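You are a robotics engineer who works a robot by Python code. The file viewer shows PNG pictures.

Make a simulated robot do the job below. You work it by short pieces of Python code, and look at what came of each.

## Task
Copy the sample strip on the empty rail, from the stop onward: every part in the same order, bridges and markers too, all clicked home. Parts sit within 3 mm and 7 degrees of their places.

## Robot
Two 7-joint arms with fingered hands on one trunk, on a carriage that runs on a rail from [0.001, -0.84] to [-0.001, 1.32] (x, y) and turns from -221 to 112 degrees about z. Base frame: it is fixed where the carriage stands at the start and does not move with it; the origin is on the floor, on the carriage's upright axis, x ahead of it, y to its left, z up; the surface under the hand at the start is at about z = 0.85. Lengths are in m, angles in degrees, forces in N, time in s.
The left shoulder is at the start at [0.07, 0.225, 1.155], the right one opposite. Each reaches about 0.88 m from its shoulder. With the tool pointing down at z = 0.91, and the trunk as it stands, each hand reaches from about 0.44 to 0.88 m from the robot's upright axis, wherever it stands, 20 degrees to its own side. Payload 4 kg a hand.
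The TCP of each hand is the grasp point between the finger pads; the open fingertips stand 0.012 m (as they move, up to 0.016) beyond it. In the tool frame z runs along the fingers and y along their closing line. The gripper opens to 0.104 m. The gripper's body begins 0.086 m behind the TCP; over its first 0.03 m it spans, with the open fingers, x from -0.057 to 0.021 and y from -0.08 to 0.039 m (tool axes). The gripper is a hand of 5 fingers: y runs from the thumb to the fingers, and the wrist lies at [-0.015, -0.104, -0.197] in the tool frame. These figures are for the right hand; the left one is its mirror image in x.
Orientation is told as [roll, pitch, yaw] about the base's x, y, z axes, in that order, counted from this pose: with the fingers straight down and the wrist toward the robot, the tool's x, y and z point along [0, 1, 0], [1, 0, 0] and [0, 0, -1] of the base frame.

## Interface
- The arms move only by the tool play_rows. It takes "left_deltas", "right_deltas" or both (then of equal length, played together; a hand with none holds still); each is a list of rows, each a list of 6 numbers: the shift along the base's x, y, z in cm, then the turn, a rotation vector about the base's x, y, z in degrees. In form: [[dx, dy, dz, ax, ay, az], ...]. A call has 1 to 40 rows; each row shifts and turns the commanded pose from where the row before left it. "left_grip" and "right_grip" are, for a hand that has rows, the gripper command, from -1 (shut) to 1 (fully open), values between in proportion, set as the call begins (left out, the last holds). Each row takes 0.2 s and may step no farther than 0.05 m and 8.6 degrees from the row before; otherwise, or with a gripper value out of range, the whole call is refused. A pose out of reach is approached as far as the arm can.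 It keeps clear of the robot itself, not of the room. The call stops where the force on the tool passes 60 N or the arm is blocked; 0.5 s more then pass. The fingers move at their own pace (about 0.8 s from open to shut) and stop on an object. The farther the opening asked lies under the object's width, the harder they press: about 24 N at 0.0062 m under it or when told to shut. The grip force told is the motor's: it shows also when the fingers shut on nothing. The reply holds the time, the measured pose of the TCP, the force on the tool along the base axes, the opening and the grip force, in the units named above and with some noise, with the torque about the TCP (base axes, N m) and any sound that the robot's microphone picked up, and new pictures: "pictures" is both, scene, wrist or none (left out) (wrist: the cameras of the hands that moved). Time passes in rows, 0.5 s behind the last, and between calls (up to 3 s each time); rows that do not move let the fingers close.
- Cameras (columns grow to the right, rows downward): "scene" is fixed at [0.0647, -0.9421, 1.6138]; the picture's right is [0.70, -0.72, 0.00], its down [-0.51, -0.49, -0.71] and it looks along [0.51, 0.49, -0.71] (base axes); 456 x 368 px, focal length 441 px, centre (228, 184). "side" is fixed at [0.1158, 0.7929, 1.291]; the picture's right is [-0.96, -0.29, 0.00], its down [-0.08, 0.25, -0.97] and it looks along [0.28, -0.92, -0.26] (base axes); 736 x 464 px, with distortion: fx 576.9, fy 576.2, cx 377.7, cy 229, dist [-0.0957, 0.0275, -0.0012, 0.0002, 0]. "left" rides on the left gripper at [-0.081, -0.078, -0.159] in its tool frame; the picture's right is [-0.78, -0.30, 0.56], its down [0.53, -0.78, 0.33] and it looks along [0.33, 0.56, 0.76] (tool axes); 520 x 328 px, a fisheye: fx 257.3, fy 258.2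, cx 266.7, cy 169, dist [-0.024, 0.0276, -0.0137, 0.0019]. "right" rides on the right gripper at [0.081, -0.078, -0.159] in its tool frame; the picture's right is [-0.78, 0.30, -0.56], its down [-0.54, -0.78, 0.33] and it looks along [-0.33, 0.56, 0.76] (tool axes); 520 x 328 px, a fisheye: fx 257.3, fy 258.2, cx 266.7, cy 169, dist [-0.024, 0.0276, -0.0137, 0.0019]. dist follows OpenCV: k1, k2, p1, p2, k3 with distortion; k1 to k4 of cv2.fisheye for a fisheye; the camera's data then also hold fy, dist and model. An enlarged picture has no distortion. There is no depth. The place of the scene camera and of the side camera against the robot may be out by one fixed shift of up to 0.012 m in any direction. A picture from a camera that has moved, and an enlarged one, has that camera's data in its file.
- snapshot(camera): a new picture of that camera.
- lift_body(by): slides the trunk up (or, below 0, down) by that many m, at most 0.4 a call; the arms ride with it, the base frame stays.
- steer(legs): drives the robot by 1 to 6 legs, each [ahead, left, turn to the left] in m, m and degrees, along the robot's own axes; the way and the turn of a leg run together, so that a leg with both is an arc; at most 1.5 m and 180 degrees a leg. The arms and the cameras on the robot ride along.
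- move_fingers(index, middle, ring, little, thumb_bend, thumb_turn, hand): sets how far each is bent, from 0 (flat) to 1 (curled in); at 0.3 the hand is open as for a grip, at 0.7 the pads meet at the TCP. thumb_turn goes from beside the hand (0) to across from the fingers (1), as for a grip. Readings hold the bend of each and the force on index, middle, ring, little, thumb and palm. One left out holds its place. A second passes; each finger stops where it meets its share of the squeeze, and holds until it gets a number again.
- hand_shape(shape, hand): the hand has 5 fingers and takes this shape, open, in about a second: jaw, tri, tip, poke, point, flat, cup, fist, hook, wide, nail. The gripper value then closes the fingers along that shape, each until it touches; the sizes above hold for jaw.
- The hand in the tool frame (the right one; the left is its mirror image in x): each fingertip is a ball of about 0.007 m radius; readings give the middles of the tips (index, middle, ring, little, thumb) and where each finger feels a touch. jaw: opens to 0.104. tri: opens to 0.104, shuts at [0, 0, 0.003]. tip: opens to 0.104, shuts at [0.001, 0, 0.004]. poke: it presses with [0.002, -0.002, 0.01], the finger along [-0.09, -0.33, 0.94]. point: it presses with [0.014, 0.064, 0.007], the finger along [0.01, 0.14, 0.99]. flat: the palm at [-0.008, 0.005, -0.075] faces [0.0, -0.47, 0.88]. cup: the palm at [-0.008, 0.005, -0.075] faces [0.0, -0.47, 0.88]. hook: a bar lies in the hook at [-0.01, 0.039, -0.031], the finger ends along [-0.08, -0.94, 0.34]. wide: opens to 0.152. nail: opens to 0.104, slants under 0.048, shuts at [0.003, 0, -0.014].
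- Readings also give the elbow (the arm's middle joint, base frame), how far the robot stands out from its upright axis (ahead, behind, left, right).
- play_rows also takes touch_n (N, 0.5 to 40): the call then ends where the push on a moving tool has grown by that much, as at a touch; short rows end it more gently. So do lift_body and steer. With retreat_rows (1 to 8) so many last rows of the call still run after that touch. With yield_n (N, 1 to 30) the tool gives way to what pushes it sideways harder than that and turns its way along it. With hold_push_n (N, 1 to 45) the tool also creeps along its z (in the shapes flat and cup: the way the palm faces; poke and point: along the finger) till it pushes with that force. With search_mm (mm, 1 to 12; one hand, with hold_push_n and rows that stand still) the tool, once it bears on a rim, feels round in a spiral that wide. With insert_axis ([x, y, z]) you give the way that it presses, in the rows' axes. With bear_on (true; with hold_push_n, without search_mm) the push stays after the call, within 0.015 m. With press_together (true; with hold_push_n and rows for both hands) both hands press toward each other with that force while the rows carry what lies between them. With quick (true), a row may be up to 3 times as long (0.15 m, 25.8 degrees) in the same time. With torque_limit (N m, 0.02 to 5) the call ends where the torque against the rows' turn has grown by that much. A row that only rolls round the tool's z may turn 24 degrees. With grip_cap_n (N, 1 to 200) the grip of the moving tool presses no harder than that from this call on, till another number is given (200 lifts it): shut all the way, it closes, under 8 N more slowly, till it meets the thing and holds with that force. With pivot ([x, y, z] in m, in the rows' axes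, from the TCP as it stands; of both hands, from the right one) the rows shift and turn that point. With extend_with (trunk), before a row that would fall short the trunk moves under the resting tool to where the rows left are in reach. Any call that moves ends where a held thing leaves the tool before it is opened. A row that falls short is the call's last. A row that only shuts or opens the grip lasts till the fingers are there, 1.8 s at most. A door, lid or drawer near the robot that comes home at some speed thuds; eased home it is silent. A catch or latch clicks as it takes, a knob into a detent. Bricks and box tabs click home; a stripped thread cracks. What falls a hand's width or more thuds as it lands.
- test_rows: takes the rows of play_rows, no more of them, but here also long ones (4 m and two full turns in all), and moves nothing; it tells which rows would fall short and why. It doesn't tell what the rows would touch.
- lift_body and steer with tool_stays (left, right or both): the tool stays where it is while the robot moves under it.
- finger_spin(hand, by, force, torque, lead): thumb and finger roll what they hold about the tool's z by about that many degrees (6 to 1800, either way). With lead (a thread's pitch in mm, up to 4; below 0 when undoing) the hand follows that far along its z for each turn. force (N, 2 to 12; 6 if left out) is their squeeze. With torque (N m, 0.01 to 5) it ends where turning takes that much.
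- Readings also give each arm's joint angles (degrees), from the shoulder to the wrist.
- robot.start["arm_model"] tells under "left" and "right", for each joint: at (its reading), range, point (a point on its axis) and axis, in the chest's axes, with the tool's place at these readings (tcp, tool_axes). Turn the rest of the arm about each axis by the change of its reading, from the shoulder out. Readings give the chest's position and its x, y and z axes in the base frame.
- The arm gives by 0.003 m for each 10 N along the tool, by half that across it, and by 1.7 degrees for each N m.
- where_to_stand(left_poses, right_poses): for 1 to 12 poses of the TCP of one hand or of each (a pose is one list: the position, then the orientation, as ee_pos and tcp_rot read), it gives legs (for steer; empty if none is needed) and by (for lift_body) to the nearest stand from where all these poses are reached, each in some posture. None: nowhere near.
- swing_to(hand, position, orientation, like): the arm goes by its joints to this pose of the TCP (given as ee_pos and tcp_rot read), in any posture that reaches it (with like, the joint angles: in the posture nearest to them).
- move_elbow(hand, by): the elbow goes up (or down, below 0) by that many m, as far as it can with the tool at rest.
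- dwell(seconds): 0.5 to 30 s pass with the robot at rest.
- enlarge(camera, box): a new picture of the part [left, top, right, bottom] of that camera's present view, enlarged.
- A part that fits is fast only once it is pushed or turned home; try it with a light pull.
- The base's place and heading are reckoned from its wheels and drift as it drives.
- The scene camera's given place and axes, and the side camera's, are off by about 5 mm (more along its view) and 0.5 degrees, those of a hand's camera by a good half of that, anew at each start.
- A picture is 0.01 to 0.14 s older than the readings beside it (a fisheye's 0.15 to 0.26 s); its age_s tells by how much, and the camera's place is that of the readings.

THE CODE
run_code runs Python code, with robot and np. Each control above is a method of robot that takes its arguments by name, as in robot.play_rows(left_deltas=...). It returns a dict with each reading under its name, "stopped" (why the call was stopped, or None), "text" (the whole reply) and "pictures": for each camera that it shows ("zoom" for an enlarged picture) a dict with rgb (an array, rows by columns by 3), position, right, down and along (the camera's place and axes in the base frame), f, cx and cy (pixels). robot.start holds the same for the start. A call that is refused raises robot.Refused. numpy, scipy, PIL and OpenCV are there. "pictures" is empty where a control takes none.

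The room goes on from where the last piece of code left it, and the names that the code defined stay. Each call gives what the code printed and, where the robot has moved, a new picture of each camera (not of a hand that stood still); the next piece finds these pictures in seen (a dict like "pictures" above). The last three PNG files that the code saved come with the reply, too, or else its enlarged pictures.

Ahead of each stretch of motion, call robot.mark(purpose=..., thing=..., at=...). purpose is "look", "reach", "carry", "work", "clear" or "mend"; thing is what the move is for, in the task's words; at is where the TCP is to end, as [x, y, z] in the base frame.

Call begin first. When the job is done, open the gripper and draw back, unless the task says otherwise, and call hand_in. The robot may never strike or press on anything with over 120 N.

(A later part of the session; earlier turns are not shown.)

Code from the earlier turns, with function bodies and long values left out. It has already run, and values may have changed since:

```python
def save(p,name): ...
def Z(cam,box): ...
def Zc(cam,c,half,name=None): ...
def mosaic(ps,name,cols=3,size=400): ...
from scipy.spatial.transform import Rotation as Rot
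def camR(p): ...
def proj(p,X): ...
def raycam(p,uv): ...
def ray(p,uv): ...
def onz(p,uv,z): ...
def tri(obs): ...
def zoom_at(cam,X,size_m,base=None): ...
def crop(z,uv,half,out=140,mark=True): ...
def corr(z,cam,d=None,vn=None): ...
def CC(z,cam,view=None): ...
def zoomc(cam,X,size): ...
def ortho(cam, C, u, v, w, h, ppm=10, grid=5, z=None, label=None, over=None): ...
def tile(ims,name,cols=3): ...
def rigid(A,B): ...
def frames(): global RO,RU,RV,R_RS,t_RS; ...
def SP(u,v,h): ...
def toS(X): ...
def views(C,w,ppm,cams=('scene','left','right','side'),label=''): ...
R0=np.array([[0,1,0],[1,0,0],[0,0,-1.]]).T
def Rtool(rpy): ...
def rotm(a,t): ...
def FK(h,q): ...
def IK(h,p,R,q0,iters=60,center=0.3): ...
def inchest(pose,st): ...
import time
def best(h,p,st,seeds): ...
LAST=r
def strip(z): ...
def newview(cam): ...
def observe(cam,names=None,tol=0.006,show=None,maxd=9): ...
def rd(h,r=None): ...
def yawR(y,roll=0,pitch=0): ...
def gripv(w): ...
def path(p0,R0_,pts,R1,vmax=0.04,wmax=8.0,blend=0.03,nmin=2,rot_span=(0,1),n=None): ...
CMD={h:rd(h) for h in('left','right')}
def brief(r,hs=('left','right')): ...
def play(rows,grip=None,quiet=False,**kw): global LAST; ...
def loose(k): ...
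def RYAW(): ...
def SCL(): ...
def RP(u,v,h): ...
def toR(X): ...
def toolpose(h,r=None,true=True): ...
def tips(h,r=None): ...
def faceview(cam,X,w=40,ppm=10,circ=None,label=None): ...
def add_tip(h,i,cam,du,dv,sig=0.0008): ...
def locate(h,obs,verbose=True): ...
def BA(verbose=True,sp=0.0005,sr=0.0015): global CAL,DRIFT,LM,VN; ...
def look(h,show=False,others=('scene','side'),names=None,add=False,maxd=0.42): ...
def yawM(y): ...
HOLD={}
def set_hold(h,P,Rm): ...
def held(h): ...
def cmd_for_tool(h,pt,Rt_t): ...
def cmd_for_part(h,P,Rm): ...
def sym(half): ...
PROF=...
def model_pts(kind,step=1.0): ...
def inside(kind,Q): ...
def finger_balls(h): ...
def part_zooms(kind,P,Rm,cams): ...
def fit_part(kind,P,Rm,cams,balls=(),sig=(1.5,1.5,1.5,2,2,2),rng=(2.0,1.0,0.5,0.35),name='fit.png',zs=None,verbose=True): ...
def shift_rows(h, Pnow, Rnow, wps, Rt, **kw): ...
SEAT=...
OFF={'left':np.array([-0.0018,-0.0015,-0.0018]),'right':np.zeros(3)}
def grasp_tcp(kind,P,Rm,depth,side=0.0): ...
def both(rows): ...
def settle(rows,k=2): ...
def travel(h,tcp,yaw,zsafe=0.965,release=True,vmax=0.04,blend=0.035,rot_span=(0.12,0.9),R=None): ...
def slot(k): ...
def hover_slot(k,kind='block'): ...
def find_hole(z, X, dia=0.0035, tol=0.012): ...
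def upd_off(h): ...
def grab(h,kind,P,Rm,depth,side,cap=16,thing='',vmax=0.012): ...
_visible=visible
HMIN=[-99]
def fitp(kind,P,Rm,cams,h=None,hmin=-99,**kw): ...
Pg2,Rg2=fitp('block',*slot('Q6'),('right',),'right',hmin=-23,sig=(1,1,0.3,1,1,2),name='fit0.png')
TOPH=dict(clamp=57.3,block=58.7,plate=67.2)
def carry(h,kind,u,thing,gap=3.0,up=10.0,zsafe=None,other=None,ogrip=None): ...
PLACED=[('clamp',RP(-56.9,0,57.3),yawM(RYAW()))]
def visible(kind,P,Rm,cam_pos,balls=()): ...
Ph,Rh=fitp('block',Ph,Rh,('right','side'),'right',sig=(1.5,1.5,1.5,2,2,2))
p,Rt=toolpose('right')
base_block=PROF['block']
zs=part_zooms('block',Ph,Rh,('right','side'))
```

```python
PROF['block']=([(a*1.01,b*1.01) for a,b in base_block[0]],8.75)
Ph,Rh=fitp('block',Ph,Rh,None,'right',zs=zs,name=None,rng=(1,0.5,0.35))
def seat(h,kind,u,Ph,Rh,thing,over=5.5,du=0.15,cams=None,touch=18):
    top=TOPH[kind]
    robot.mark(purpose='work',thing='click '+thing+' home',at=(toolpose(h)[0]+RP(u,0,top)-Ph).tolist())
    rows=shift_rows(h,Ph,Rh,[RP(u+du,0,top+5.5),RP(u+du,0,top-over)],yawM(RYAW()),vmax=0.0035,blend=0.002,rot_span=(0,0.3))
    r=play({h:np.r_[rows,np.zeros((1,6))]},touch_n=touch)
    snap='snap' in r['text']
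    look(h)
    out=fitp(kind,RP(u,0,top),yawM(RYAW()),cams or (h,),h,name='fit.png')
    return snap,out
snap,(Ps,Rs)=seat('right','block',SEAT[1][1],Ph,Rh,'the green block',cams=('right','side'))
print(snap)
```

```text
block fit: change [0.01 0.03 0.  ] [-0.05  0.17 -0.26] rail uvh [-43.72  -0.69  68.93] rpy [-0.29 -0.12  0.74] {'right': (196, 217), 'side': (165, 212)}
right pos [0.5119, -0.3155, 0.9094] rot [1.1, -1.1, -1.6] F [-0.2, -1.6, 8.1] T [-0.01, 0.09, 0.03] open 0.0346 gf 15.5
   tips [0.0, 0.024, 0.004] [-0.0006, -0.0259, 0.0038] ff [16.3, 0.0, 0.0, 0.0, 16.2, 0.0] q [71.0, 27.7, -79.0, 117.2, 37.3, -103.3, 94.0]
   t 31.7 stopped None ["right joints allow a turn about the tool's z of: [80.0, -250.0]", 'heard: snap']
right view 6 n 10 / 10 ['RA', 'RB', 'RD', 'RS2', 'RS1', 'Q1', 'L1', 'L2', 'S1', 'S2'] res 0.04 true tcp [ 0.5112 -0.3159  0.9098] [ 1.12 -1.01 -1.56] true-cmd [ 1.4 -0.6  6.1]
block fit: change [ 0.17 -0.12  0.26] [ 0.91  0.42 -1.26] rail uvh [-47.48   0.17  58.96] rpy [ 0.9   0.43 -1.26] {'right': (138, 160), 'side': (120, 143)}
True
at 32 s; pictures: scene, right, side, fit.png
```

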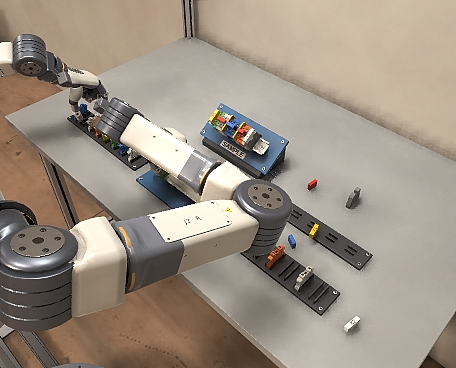

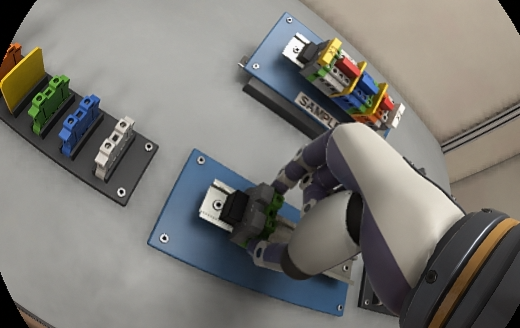

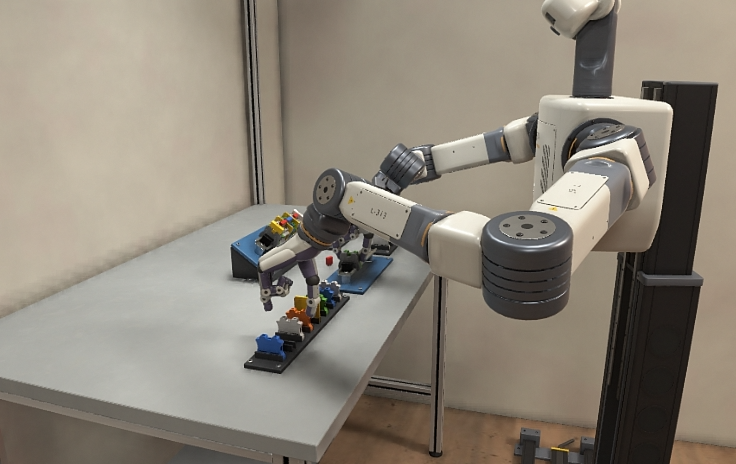

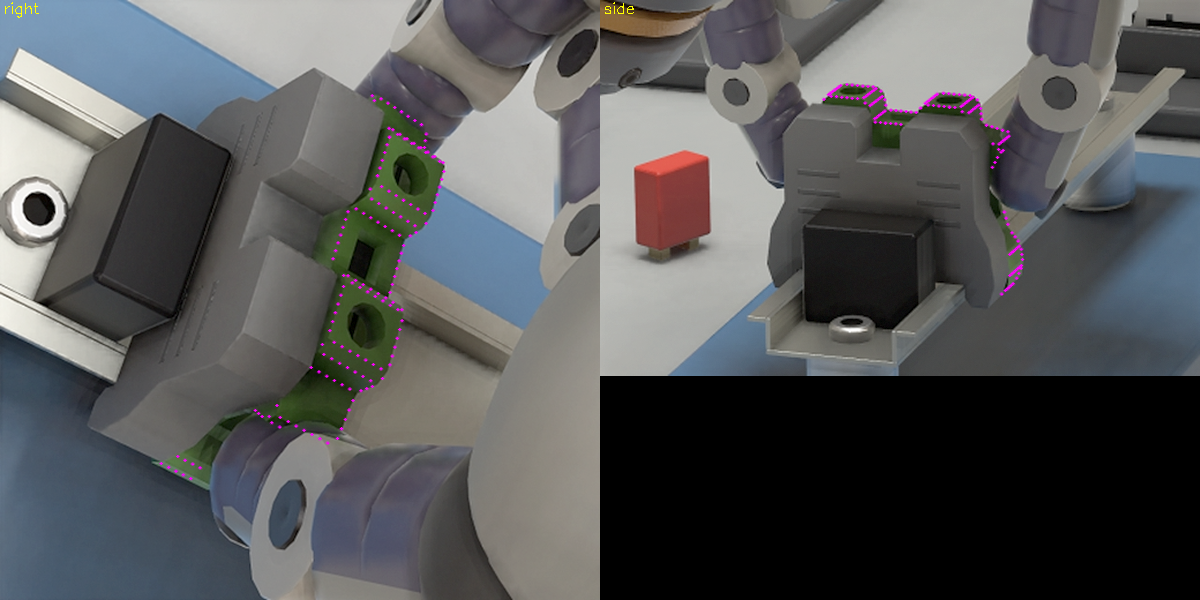

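```python
PLACED.append(('block',RP(SEAT[1][1],0,58.8),yawM(RYAW())))
def grab_rows(h,kind,P,Rm,depth,side,vmax=0.012):
    g=grasp_tcp(kind,P,Rm,depth,side); p1,R1=cmd_for_tool(h,g,Rm@R0); p0=CMD[h][0]
    return path(*CMD[h],[[p1[0],p1[1],p0[2]-0.45*(p0[2]-p1[2])],p1],R1,vmax=vmax,blend=0.006,rot_span=(0,0.6)),g
def see_slot(h,k,kind='block',name='fit0.png'):
    look(h,others=()); upd_off(h)
    return fitp(kind,*slot(k),(h,),h,hmin=-23 if kind=='block' else -28,sig=(0.7,0.7,0.1,1,0.3,1),name=name)
def pad_front(x,n): return np.r_[np.zeros((max(0,n-len(x)),6)),x]
def close(h,k,kind='block',cap=16):
    r=play({h:np.zeros((1,6))},{h:-1},grip_cap_n=cap); print(r[h+'_touch'])
    look(h,others=())
    P,Rm=fitp(kind,*slot(k),(h,),h,hmin=-23 if kind=='block' else -28,sig=(1,1,0.1,1,1,2),name='fit0.png')
    set_hold(h,P,Rm); print('hold',(HOLD[h][0]*1000).round(1)); return r
Pg,Rg=see_slot('left','L5')
rl,g=grab_rows('left','block',Pg,yawM(RYAW()),0.016,0.0018)
OFF['right']=np.array([0.001,0.0008,0.0])
rr=travel('right',hover_slot('Q5'),RYAW())
robot.mark(purpose='reach',thing='grey block',at=g.tolist())
r=play({'left':pad_front(rl,len(rr)),'right':rr},{'right':gripv(0.060)})
assert not r['stopped'] and np.linalg.norm(r['left_ft_force'])<4
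r=close('left','L5')
newview('scene'); newview('side')
_=fitp('block',RP(SEAT[1][1],0,58.8),yawM(RYAW()),('scene','side'))
```

```text
left view 9 n 2 / 2 ['RB', 'L1'] res 0.01 true tcp [ 0.5087 -0.0058  0.9126] [ 0.26 -0.28  0.07] true-cmd [-1.9 -0.2  0. ]
block fit: change [ 0.02  0.01 -0.02] [-0.53  0.67  0.29] rail uvh [-356.04    0.02   35.2 ] rpy [-0.52  0.67  0.29] {'left': (191, 200)}
left pos [0.5111, -0.0089, 0.8845] rot [-0.1, 0.0, 0.1] F [0.7, 0.6, 0.2] T [-0.03, 0.01, 0.03] open 0.0604 gf 0.0
   tips [0.0005, 0.0369, 0.0041] [0.0006, -0.0372, 0.0029] ff [0.1, 0.1, 0.0, 0.0, 0.1, 0.1] q [64.1, 57.3, -69.5, 107.9, 53.8, -62.7, 40.0]
right pos [0.5113, -0.7193, 0.9136] rot [0.2, 0.1, -0.1] F [0.2, 0.2, 0.3] T [-0.03, -0.02, -0.04] open 0.0606 gf 0.0
   tips [0.0003, 0.0372, 0.0045] [-0.0006, -0.0377, 0.0027] ff [0.1, 0.2, 0.1, 0.1, 0.0, 0.0] q [63.4, 102.4, -75.6, 126.6, 58.9, -50.5, 51.5]
   t 35.6 stopped None ["left joints allow a turn about the tool's z of: [190.0, -140.0]", "right joints allow a turn about the tool's z of: [120.0, -210.0]"]
left pos [0.511, -0.0087, 0.8848] rot [0.0, 0.0, 0.2] F [0.3, -0.5, -0.5] T [-0.01, 0.01, 0.0] open 0.0355 gf 16.1
   tips [0.0005, 0.0234, 0.0037] [0.0004, -0.0272, 0.0032] ff [14.8, 0.0, 0.0, 0.1, 14.8, 0.0] q [64.1, 57.3, -69.5, 107.9, 53.7, -62.7, 39.9]
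   t 37.3 stopped None ["left joints allow a turn about the tool's z of: [190.0, -140.0]"]
[[0.0001, 0.0192, 0.0039], None, None, None, [0.0003, -0.0218, 0.0029]]
left view 10 n 3 / 3 ['RB', 'L1', 'L4'] res 0.01 true tcp [ 0.5092 -0.0081  0.8854] [0.12 0.1  0.14] true-cmd [-2.2  0.2  0.3]
block fit: change [ 0.08  0.11 -0.  ] [-0.18  0.7   0.21] rail uvh [-356.15    0.08   35.22] rpy [-0.18  0.7   0.21] {'left': (160, 195)}
hold [  1.6   0.4 -12.4]
block fit: change [ 0.16 -0.    0.18] [ 0.28  0.31 -0.75] rail uvh [-47.6    0.16  58.98] rpy [ 0.27  0.31 -0.75] {'scene': (269, 314), 'side': (129, 160)}
at 37 s; pictures: scene, right, left, side, fit0.png, fit.png
```

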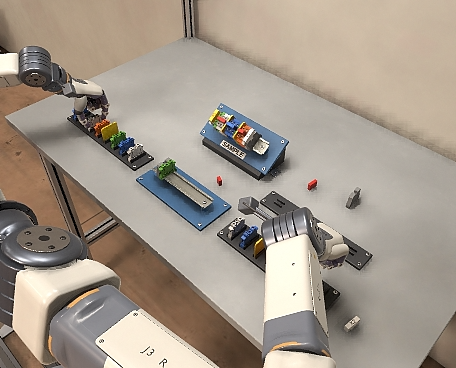

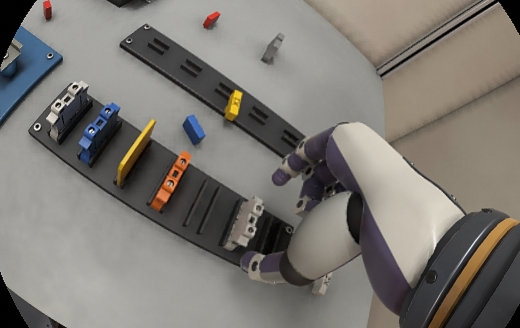

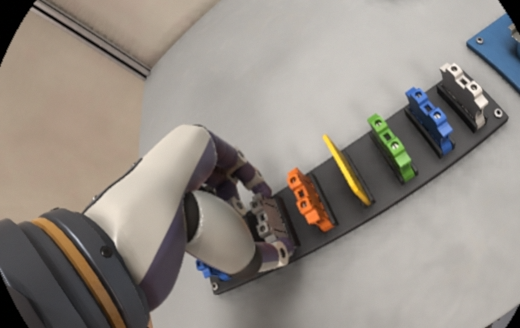

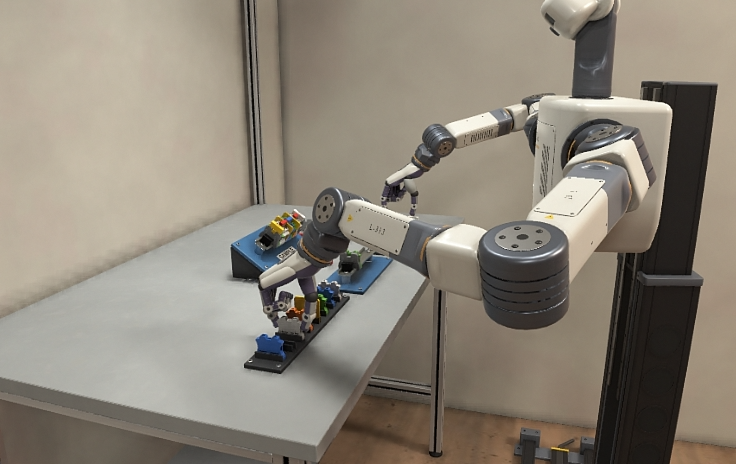

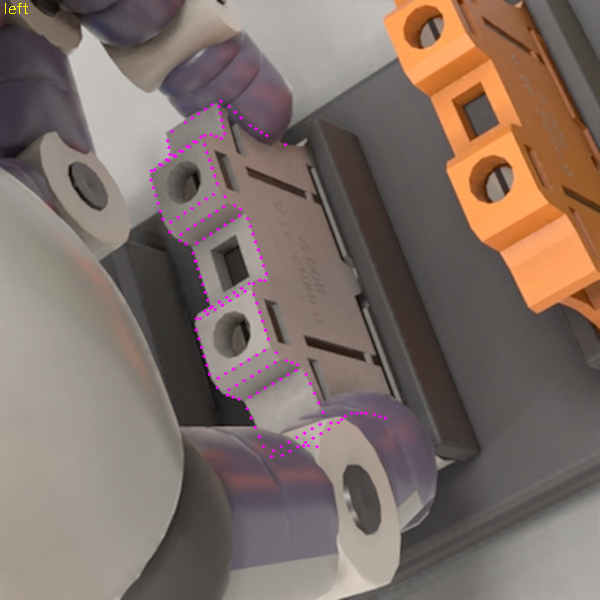

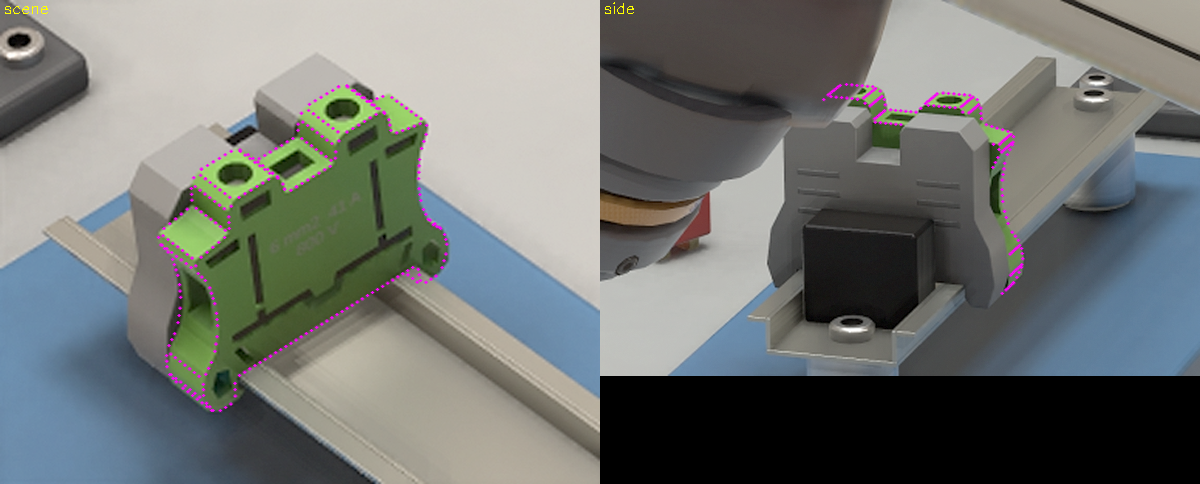

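```python
TOPH['block']=58.9
BIAS={'left':Rot.from_euler('xyz',[-0.4,0.65,0.25],degrees=True).as_matrix(),'right':Rot.from_euler('xyz',[-0.4,0.6,0.3],degrees=True).as_matrix()}
def unbias(h,kind,Rm): return Rm@BIAS[h].T if kind=='block' else Rm
HOLD['left']=(HOLD['left'][0],unbias('left','block',HOLD['left'][1]))
def see_held(h,kind,extra=()):
    look(h)
    P,Rm=fitp(kind,*held(h),(h,),h,sig=(1,1,1,2,2,2),name='fit.png')
    if extra: _=fitp(kind,P,Rm,extra,h,name='fit2.png')
    return P,unbias(h,kind,Rm)
r=carry('left','block',SEAT[2][1],'grey block')
Ph,Rh=see_held('left','block',('scene','side'))
```

```text
left pos [0.5122, -0.3261, 0.9192] rot [0.0, 0.0, 0.2] F [-0.5, -0.5, -0.8] T [0.0, -0.01, 0.01] open 0.0358 gf 15.9
   tips [0.0005, 0.0234, 0.0037] [0.0004, -0.0272, 0.0032] ff [14.4, 0.0, 0.0, 0.0, 14.6, 0.0] q [73.1, 13.0, -79.3, 106.0, 39.9, -91.0, 73.3]
   t 41.1 stopped None ["left joints allow a turn about the tool's z of: [220.0, -110.0]"]
left view 11 n 11 / 12 ['RA', 'RC', 'RD', 'RS2', 'Q1', 'Q2', 'L1', 'F1', 'F2', 'S2', 'S4'] res 0.04 true tcp [ 0.5122 -0.3262  0.9193] [ 0.14 -0.08  0.14] true-cmd [-0.1  0.7  0.8]
block fit: change [ 0.69  1.38 -1.9 ] [-1.91  1.62  2.27] rail uvh [-37.65   2.81  67.43] rpy [-1.65  1.52  2.21] {'left': (176, 274)}
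block fit: change [-1.39 -0.86  1.15] [ 1.37 -0.25 -0.76] rail uvh [-36.76   1.49  68.65] rpy [-0.29  1.26  1.45] {'scene': (211, 272), 'side': (104, 211)}
at 41 s; pictures: scene, left, side, fit.png, fit2.png
```

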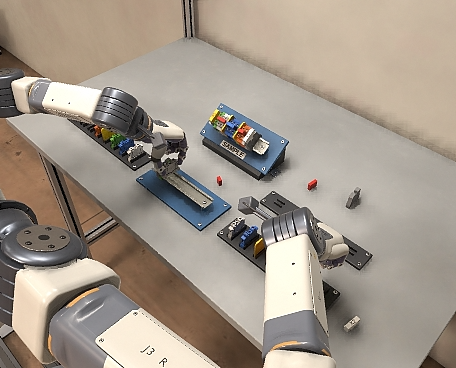

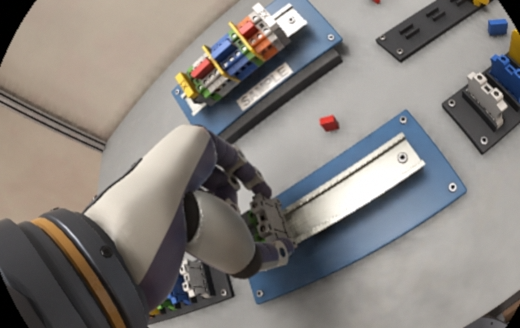

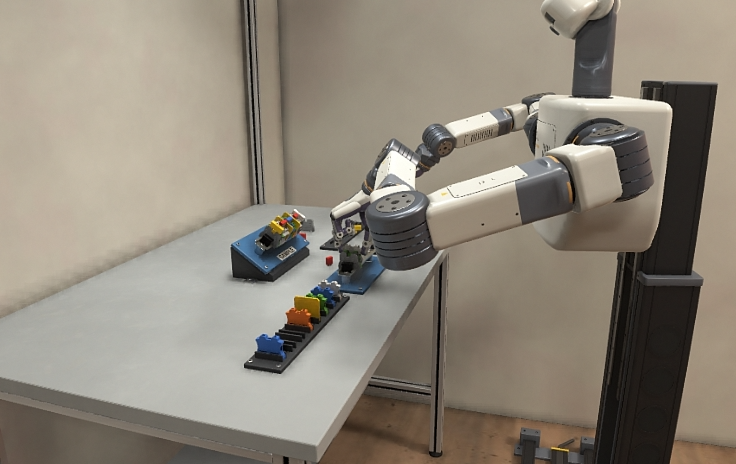

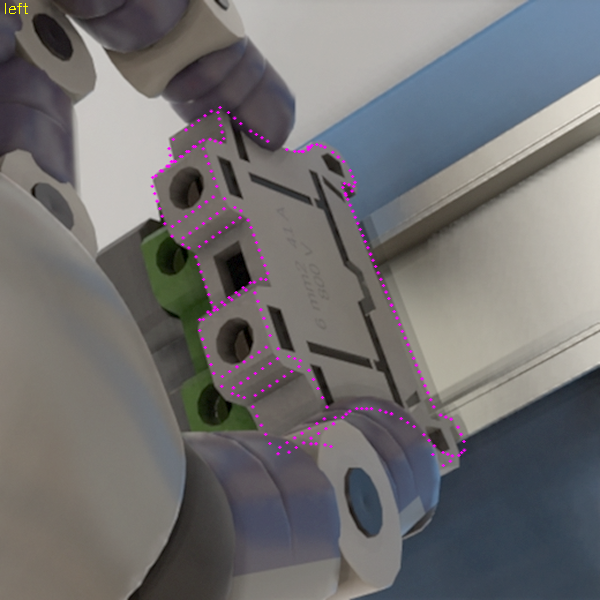

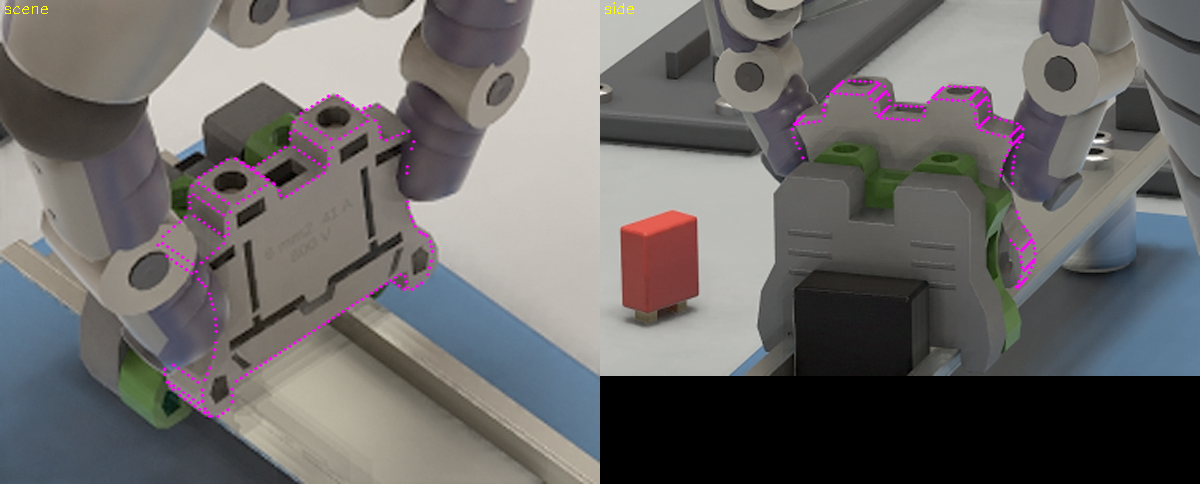

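```python
_model_pts=model_pts
def model_pts(kind,step=1.0):
    P,D,N1,N2=_model_pts(kind,step)
    if kind=='block':
        p=[];d=[]
        for s in(-1,1):
            for a in np.linspace(0,2*np.pi,28,endpoint=False):
                p.append([s*10.3+2.62*np.cos(a),2.62*np.sin(a),0.02]); d.append([-np.sin(a),np.cos(a),0])
            for a in np.linspace(-1.6,1.6,6): p.append([s*2.85,a,-4.5]); d.append([0,1,0])
            for a in np.linspace(-2.4,2.4,8): p.append([a,s*2.0,-4.5]); d.append([1,0,0])
        n=len(p); P=np.r_[P,p]; D=np.r_[D,d]; N1=np.r_[N1,[[0,0,1]]*n]; N2=np.r_[N2,[[0,0,0]]*n]
    return P,D,N1,N2
P_,R_=held('left'); print(toR(P_))
zs=part_zooms('block',P_,R_,('left','scene','side'))
a=fitp('block',P_,R_,None,'left',zs=zs,rng=(1.0,0.6,0.35,0.35))
b=fitp('block',P_,R_,None,'left',zs={'left':zs['left']},rng=(0.8,0.5,0.35,0.35),name=None)
b=fitp('block',*a,None,'left',zs={k:zs[k] for k in('scene','side')},rng=(0.8,0.5,0.35,0.35),name=None)
print('reference, known upright:')
for k in('Q0','Q1','Q3'): 
    look('right',others=()) if k=='Q0' else None
    _=fitp('block',*slot(k),('right',),'right',hmin=-23,rng=(0.8,0.5,0.35,0.35),name='fit2.png')
```

```text
[-36.2532   2.1153  69.3294]
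block fit: change [-1.12  0.12  0.04] [-0.69  0.13  0.1 ] rail uvh [-36.37   0.99  69.36] rpy [-0.45 -0.    0.05] {'left': (263, 358), 'scene': (309, 375), 'side': (231, 298)}
block fit: change [ 0.96  2.21 -3.38] [-1.37 -0.71 -0.46] rail uvh [-38.49   3.09  65.94] rpy [-1.13 -0.84 -0.5 ] {'left': (264, 358)}
block fit: change [-0.16 -0.25 -0.04] [ 0.35  0.05 -0.22] rail uvh [-36.13   0.82  69.32] rpy [-0.1   0.05 -0.17] {'scene': (307, 372), 'side': (237, 294)}
reference, known upright:
right view 7 n 6 / 6 ['RC', 'RS2', 'Q1', 'Q3', 'F1', 'F2'] res 0.02 true tcp [ 0.5129 -0.7202  0.9132] [ 0.13  0.09 -0.18] true-cmd [2.3 0.1 0.1]
block fit: change [ 0.42  0.54 -1.05] [-0.54 -0.08 -0.02] rail uvh [177.32   0.42  34.17] rpy [-0.54 -0.08 -0.01] {'right': (271, 283)}
block fit: change [ 0.38  0.29 -1.01] [-0.1  -0.03  0.02] rail uvh [213.78   0.39  34.21] rpy [-0.1  -0.03  0.02] {'right': (277, 283)}
block fit: change [ 0.25 -0.09 -0.72] [ 0.19  0.28 -0.02] rail uvh [286.56   0.26  34.5 ] rpy [ 0.19  0.28 -0.02] {'right': (249, 264)}
at 41 s; pictures: fit.png, fit2.png
```

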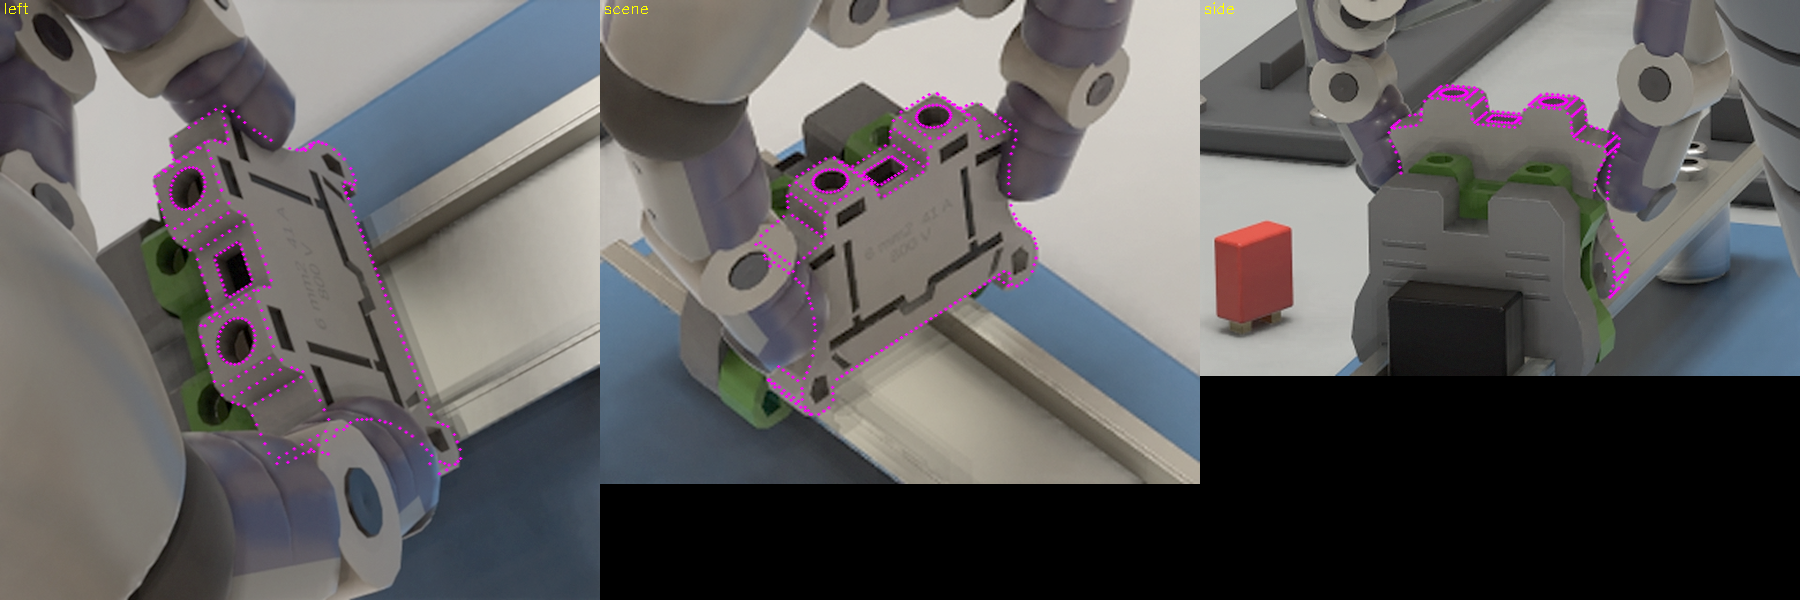

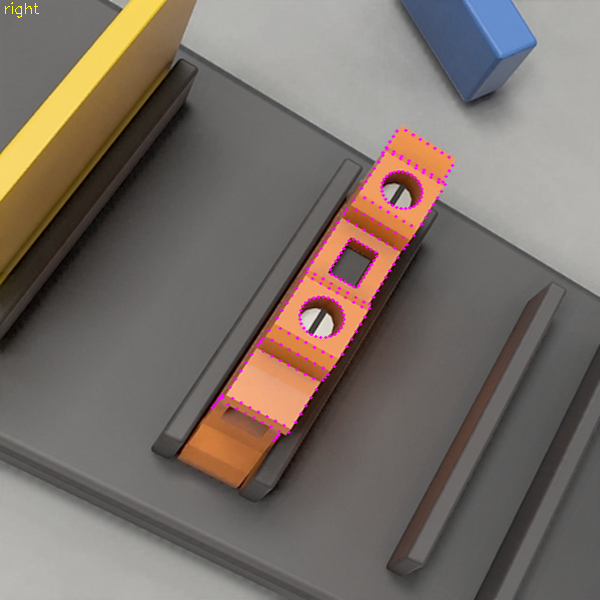

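```python
BIAS={h:np.eye(3) for h in BIAS}
def fit_auto(kind,P,Rm,h,cams,name='fit.png',pinz=True,rng=(1.2,0.7,0.4,0.35),hmin=-99,sigxy=1.0,sigr=2):
    zs=part_zooms(kind,P,Rm,cams); sig=(sigxy,sigxy,0.02 if pinz else 1,sigr,sigr,sigr)
    P1,R1=fitp(kind,P,Rm,None,h,zs={cams[0]:zs[cams[0]]},sig=sig,rng=rng,name=None,hmin=hmin)
    use={cams[0]:zs[cams[0]]}
    for c in cams[1:]:
        if c not in zs: continue
        import io,contextlib,re
        b=io.StringIO()
        with contextlib.redirect_stdout(b): fitp(kind,P1,R1,None,h,zs={c:zs[c]},sig=(0.3,0.3,0.3,0.3,0.3,0.3),rng=(1.0,0.5,0.35),name=None,hmin=hmin)
        m=re.search(r"\((\d+), (\d+)\)",b.getvalue())
        if m and int(m[1])>0.62*int(m[2]) and int(m[2])>40: use[c]=zs[c]
    return fitp(kind,P1,R1,None,h,zs=use,sig=(1,1,1 if len(use)>1 else sig[2],sigr,sigr,sigr),rng=(0.8,0.5,0.35),name=name,hmin=hmin)
def see_held(h,kind):
    look(h); P,Rm=held(h); print('expected',toR(P).round(2))
    return fit_auto(kind,P,Rm,h,(h,'scene','side'))
def seat(h,kind,u,Ph,Rh,thing,over=5.5,du=0.15,touch=18):
    top=TOPH[kind]
    robot.mark(purpose='work',thing='click '+thing+' home',at=(toolpose(h)[0]+RP(u,0,top)-Ph).tolist())
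    rows=shift_rows(h,Ph,Rh,[RP(u+du,0,top+5.5),RP(u+du,0,top-over)],yawM(RYAW()),vmax=0.0035,blend=0.002,rot_span=(0,0.3))
    r=play({h:np.r_[rows,np.zeros((1,6))]},touch_n=touch)
    snap='snap' in r['text']
    look(h)
    out=fit_auto(kind,RP(u,0,top),yawM(RYAW()),h,(h,'scene','side'))
    if snap: PLACED.append((kind,RP(u,0,top),yawM(RYAW())))
    print('SNAP',snap)
    return snap,out
def see_slot(h,k,kind='block',name='fit0.png'):
    look(h,others=()); upd_off(h)
    return fitp(kind,*slot(k),(h,),h,hmin=-23 if kind=='block' else -28,sig=(0.7,0.7,0.02,1,0.3,1),name=name,rng=(1.5,0.8,0.4,0.35))
def close(h,k,kind='block',cap=16):
    r=play({h:np.zeros((1,6))},{h:-1},grip_cap_n=cap); print(r[h+'_touch'])
    look(h,others=())
    P,Rm=fitp(kind,*slot(k),(h,),h,hmin=-23 if kind=='block' else -28,sig=(1,1,0.02,1,1,2),name='fit0.png',rng=(1.5,0.8,0.4,0.35))
    set_hold(h,P,Rm); print('hold',(HOLD[h][0]*1000).round(1)); return r
Ph=(a[0]+b[0])/2; Rh=b[1]
snap,_=seat('left','block',SEAT[2][1],Ph,Rh,'the grey block')
```

```text
left pos [0.5111, -0.3244, 0.908] rot [-0.1, -0.2, 0.6] F [-0.4, 1.8, 9.0] T [0.0, 0.04, 0.0] open 0.0358 gf 15.9
   tips [0.0005, 0.0234, 0.0037] [0.0004, -0.0272, 0.0032] ff [15.9, 0.0, 0.1, 0.0, 16.3, 0.0] q [72.5, 13.5, -80.8, 106.0, 38.7, -89.8, 74.5]
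   t 42.7 stopped None ["left joints allow a turn about the tool's z of: [220.0, -110.0]", 'heard: snap']
left view 12 n 11 / 12 ['RA', 'RC', 'RD', 'RS2', 'Q1', 'Q2', 'L1', 'F1', 'F2', 'S2', 'S4'] res 0.03 true tcp [ 0.511  -0.3252  0.9077] [ 0.02 -0.22  0.58] true-cmd [-0.4 -0.7  5. ]
block fit: change [ 0.11 -0.16 -0.  ] [0.18 0.17 0.37] rail uvh [-38.64   0.11  58.9 ] rpy [0.18 0.17 0.37] {'left': (312, 347)}
block fit: change [-0.03 -0.03  0.06] [ 0.12 -0.02 -0.06] rail uvh [-38.6    0.08  58.96] rpy [0.29 0.15 0.31] {'left': (312, 346), 'scene': (309, 366), 'side': (166, 208)}
SNAP True
at 43 s; pictures: scene, left, side, fit.png
```

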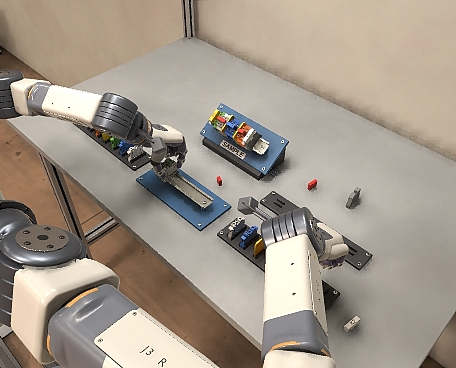

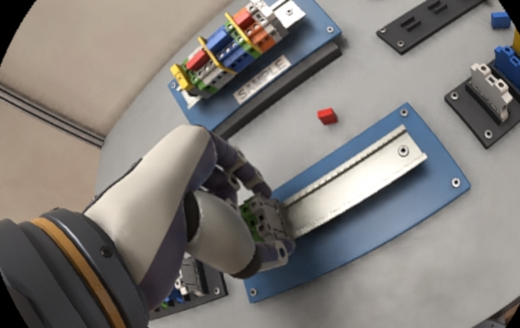

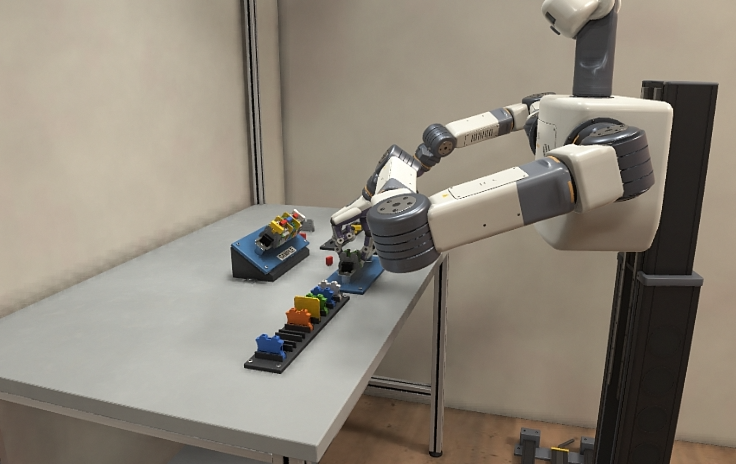

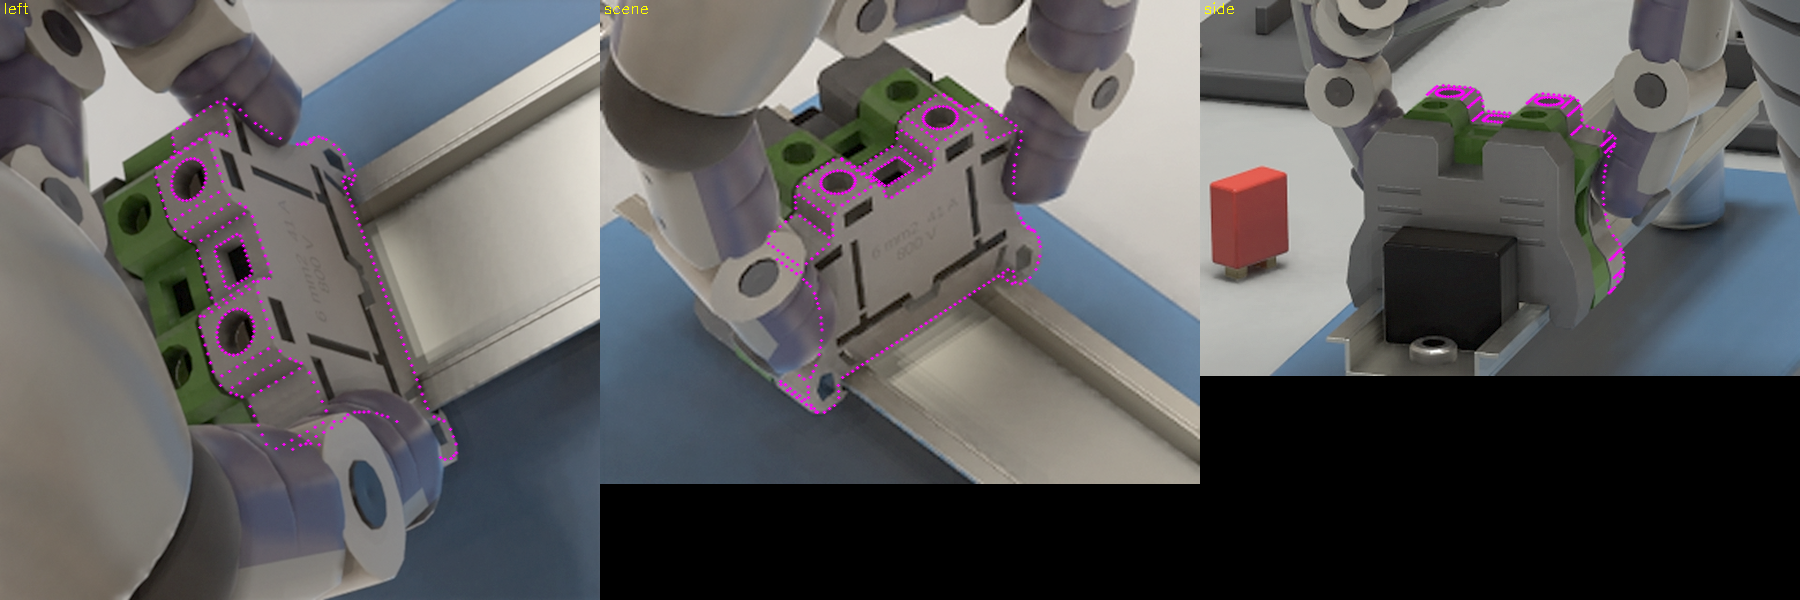

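```python
OFF0={'left':np.array([-0.0012,0,0.0005]),'right':np.array([0.0012,0.0005,0.0003])}
def ok(r,h,fmax=4): 
    assert r is not None and not r['stopped'] and np.linalg.norm(r[h+'_ft_force'])<fmax,'unexpected contact'
def goto_slot(h,k,thing,kind='block',zsafe=0.955,w=0.060):
    OFF[h]=OFF0[h].copy(); P,Rm=slot(k); g=grasp_tcp(kind,P,Rm,0.016,0.0018)
    robot.mark(purpose='reach',thing=thing,at=g.tolist())
    r=play(settle({h:travel(h,hover_slot(k),RYAW(),zsafe=zsafe)},1),{h:gripv(w)},quiet=True); ok(r,h)
def pick_slot(h,k,thing,kind='block',depth=0.016,side=0.0018,cap=16):
    Pg,Rg=see_slot(h,k,kind,name=None); assert np.linalg.norm(Pg-slot(k)[0])<0.002
    rows,g=grab_rows(h,kind,Pg,yawM(RYAW()),depth,side)
    robot.mark(purpose='reach',thing=thing,at=g.tolist())
    r=play({h:rows},quiet=True); ok(r,h)
    r=close(h,k,kind,cap); assert r[h+'_opening']>0.028
def recheck(i,cams=('scene','side')):
    for c in cams: newview(c)
    k,u=SEAT[i]; return fitp(k,RP(u,0,TOPH[k]),yawM(RYAW()),cams,rng=(1,0.5,0.35),name=None)
goto_slot('left','L0','grey block')
_=recheck(2,('scene',))
pick_slot('left','L0','grey block')
r=carry('left','block',SEAT[3][1],'grey block'); ok(r,'left')
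Ph,Rh=see_held('left','block')
```

```text
block fit: change [ 0.47  0.53 -0.51] [0.02 0.36 0.69] rail uvh [-39.33   0.48  58.39] rpy [0.02 0.36 0.69] {'scene': (355, 398)}
left view 13 n 9 / 9 ['RA', 'RB', 'RC', 'RS2', 'RS1', 'L1', 'L2', 'S1', 'S2'] res 0.04 true tcp [ 0.5106 -0.1901  0.9157] [ 0.1  -0.09  0.02] true-cmd [-0.7 -1.7  3.2]
block fit: change [ 0.05 -0.12 -0.  ] [-0.34  0.57  0.31] rail uvh [-175.01    0.05   35.23] rpy [-0.34  0.57  0.31] {'left': (269, 283)}
left pos [0.5111, -0.1865, 0.8822] rot [0.0, -0.2, 0.1] F [0.3, 0.7, -0.6] T [0.01, 0.02, -0.01] open 0.0358 gf 15.7
   tips [-0.0011, 0.0227, 0.0039] [0.0003, -0.0266, 0.0036] ff [15.1, 0.0, 0.0, 0.0, 15.1, 0.1] q [68.2, 35.5, -77.6, 113.4, 40.6, -78.8, 63.5]
   t 47.6 stopped None ["left joints allow a turn about the tool's z of: [210.0, -110.0]"]
[[-0.0005, 0.0189, 0.0038], None, None, None, [0.0004, -0.0223, 0.0029]]
left view 14 n 9 / 9 ['RA', 'RB', 'RC', 'RS2', 'RS1', 'L1', 'L2', 'S1', 'S2'] res 0.07 true tcp [ 0.5113 -0.1874  0.8821] [ 0.21 -0.26  0.01] true-cmd [ 0.5 -0.6  0.1]
block fit: change [-0.47 -0.13 -0.  ] [-0.85  0.22 -0.06] rail uvh [-175.01   -0.48   35.23] rpy [-0.85  0.22 -0.06] {'left': (229, 279)}
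hold [  0.8  -1.6 -15.7]
left pos [0.5129, -0.3346, 0.9154] rot [0.8, -0.2, 0.1] F [0.0, -0.3, 0.9] T [0.01, 0.0, 0.01] open 0.0355 gf 15.8
   tips [-0.0011, 0.0227, 0.0039] [-0.0005, -0.0261, 0.0024] ff [15.0, 0.1, 0.1, 0.0, 15.1, 0.0] q [74.0, 11.5, -81.0, 105.2, 39.7, -91.2, 74.6]
   t 50.2 stopped None ["left joints allow a turn about the tool's z of: [220.0, -110.0]"]
left view 15 n 12 / 12 ['RA', 'RC', 'RD', 'RS2', 'Q1', 'Q2', 'L1', 'F1', 'F2', 'S2', 'S4', 'S6'] res 0.04 true tcp [ 0.5122 -0.3344  0.9136] [ 0.77 -0.12  0.05] true-cmd [ 0.4 -0.6 -1.8]
expected [-27.08   0.02  66.99]
block fit: change [0.06 0.56 0.  ] [-0.26 -1.14  1.04] rail uvh [-27.65   0.08  66.99] rpy [-0.55 -0.77  1.04] {'left': (185, 335)}
block fit: change [-0.02  0.07 -0.  ] [-0.08 -0.83 -0.68] rail uvh [-27.72   0.06  66.98] rpy [-0.61 -1.61  0.37] {'left': (189, 338)}
at 50 s; pictures: scene, left, side, fit0.png, fit.png
```

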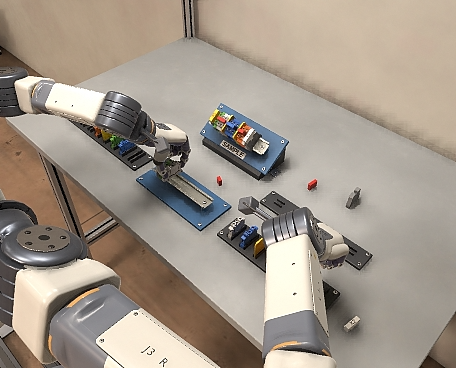

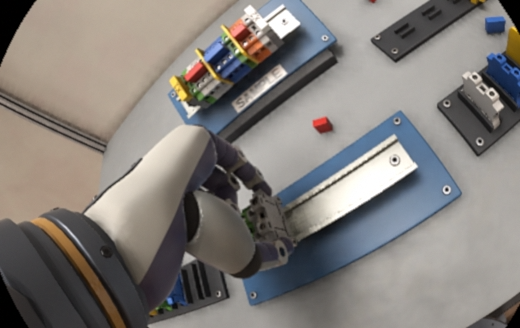

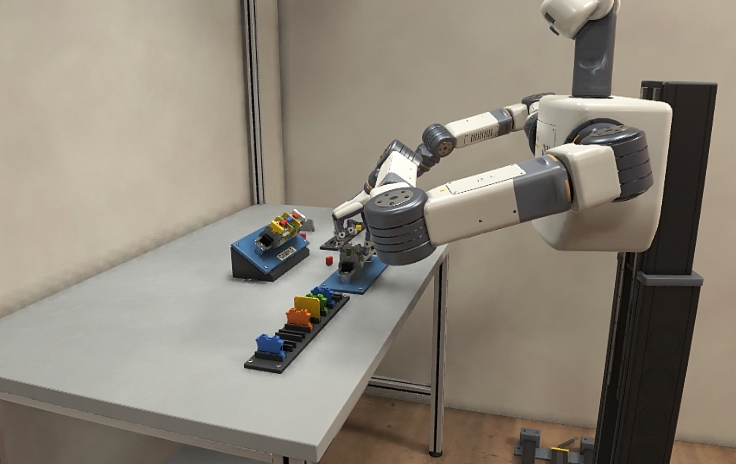

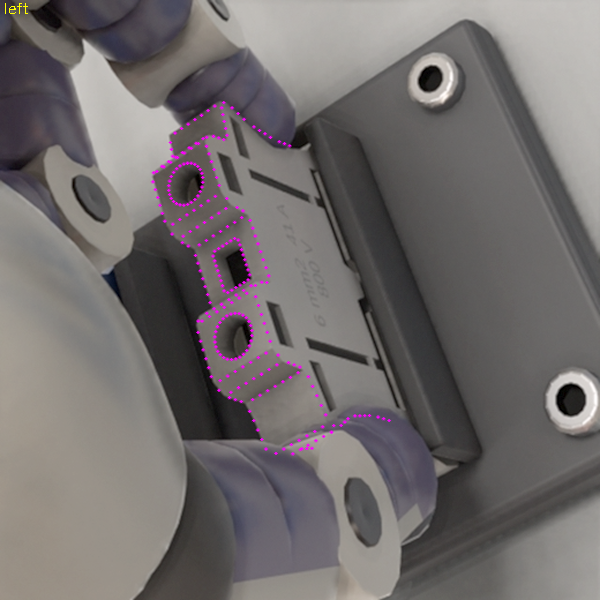

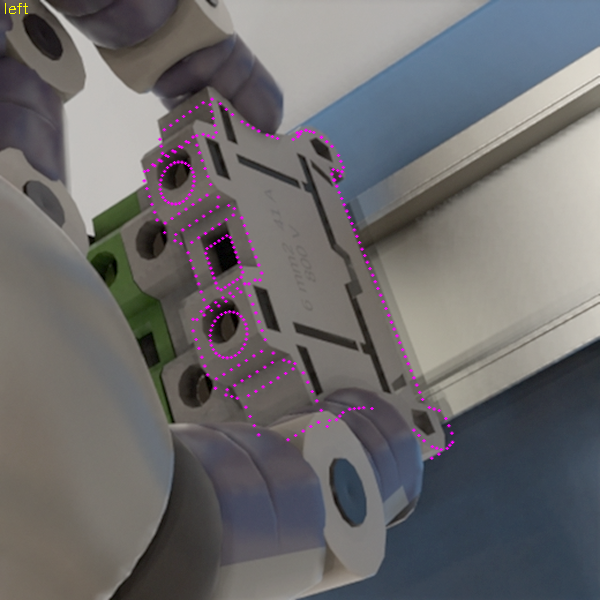

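```python
import io,contextlib,re
def fitq(*a,**k):
    b=io.StringIO()
    with contextlib.redirect_stdout(b): out=fitp(*a,**k)
    m=re.findall(r"\((\d+), (\d+)\)",b.getvalue()); n=sum(int(x) for x,y in m); N=sum(int(y) for x,y in m)
    return out,n/max(N,1),N,b.getvalue().strip()
def fit_auto(kind,P,Rm,h,cams,name='fit.png',hmin=-99,span=1.4,sigr=2):
    zs=part_zooms(kind,P,Rm,cams); c0=cams[0]; res=[]
    for dx,dy in [(0,0)]+[(a,b) for a in(-1,0,1) for b in(-1,0,1) if a or b]:
        res.append(fitq(kind,P+Rm@np.array([dx,dy,0])*span/1000,Rm,None,h,zs={c0:zs[c0]},sig=(1,1,0.02,sigr/2,sigr/2,sigr),rng=(0.8,0.5,0.35),name=None,hmin=hmin))
        if res[0][1]>0.85: break
    (P1,R1),f,N,txt=max(res,key=lambda t:t[1]); print('one camera:',txt.split('rail')[1],'%.2f'%f)
    use={c0:zs[c0]}
    for c in cams[1:]:
        if c not in zs: continue
        rr=[fitq(kind,P1+[0,0,dz],R1,None,h,zs={c:zs[c]},sig=(0.3,0.3,0.3,0.3,0.3,0.3),rng=(0.8,0.5,0.35),name=None,hmin=hmin) for dz in(0,0.001,-0.001)]
        o,f,N,txt=max(rr,key=lambda t:t[1])
        if f>0.68 and N>40: use[c]=zs[c]
    return fitp(kind,P1,R1,None,h,zs=use,sig=(1,1,1 if len(use)>1 else 0.02,sigr,sigr,sigr),rng=(1.0,0.6,0.35,0.35),name=name,hmin=hmin)
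def goto_slot(h,k,thing,kind='block',zsafe=0.955,w=0.060):
    OFF[h]=OFF0[h].copy(); P,Rm=slot(k); g=grasp_tcp(kind,P,Rm,0.016,0.0018)
    robot.mark(purpose='reach',thing=thing,at=g.tolist())
    r=play(settle({h:travel(h,hover_slot(k),RYAW(),zsafe=zsafe)},2),{h:gripv(w)},quiet=True); ok(r,h)
t=time.time(); Ph,Rh=fit_auto('block',*held('left'),'left',('left','scene','side')); print(time.time()-t)
```

```text
one camera:  uvh [-27.87   2.04  66.97] rpy [-1.49 -0.3  -0.27] {'left': (293, 353)} 0.83
block fit: change [-0.03 -0.17  0.15] [ 1.64  0.34 -0.09] rail uvh [-27.7    2.01  67.13] rpy [ 0.15  0.04 -0.36] {'left': (301, 351), 'scene': (308, 366)}
7.168199300765991
at 50 s; pictures: fit.png
```

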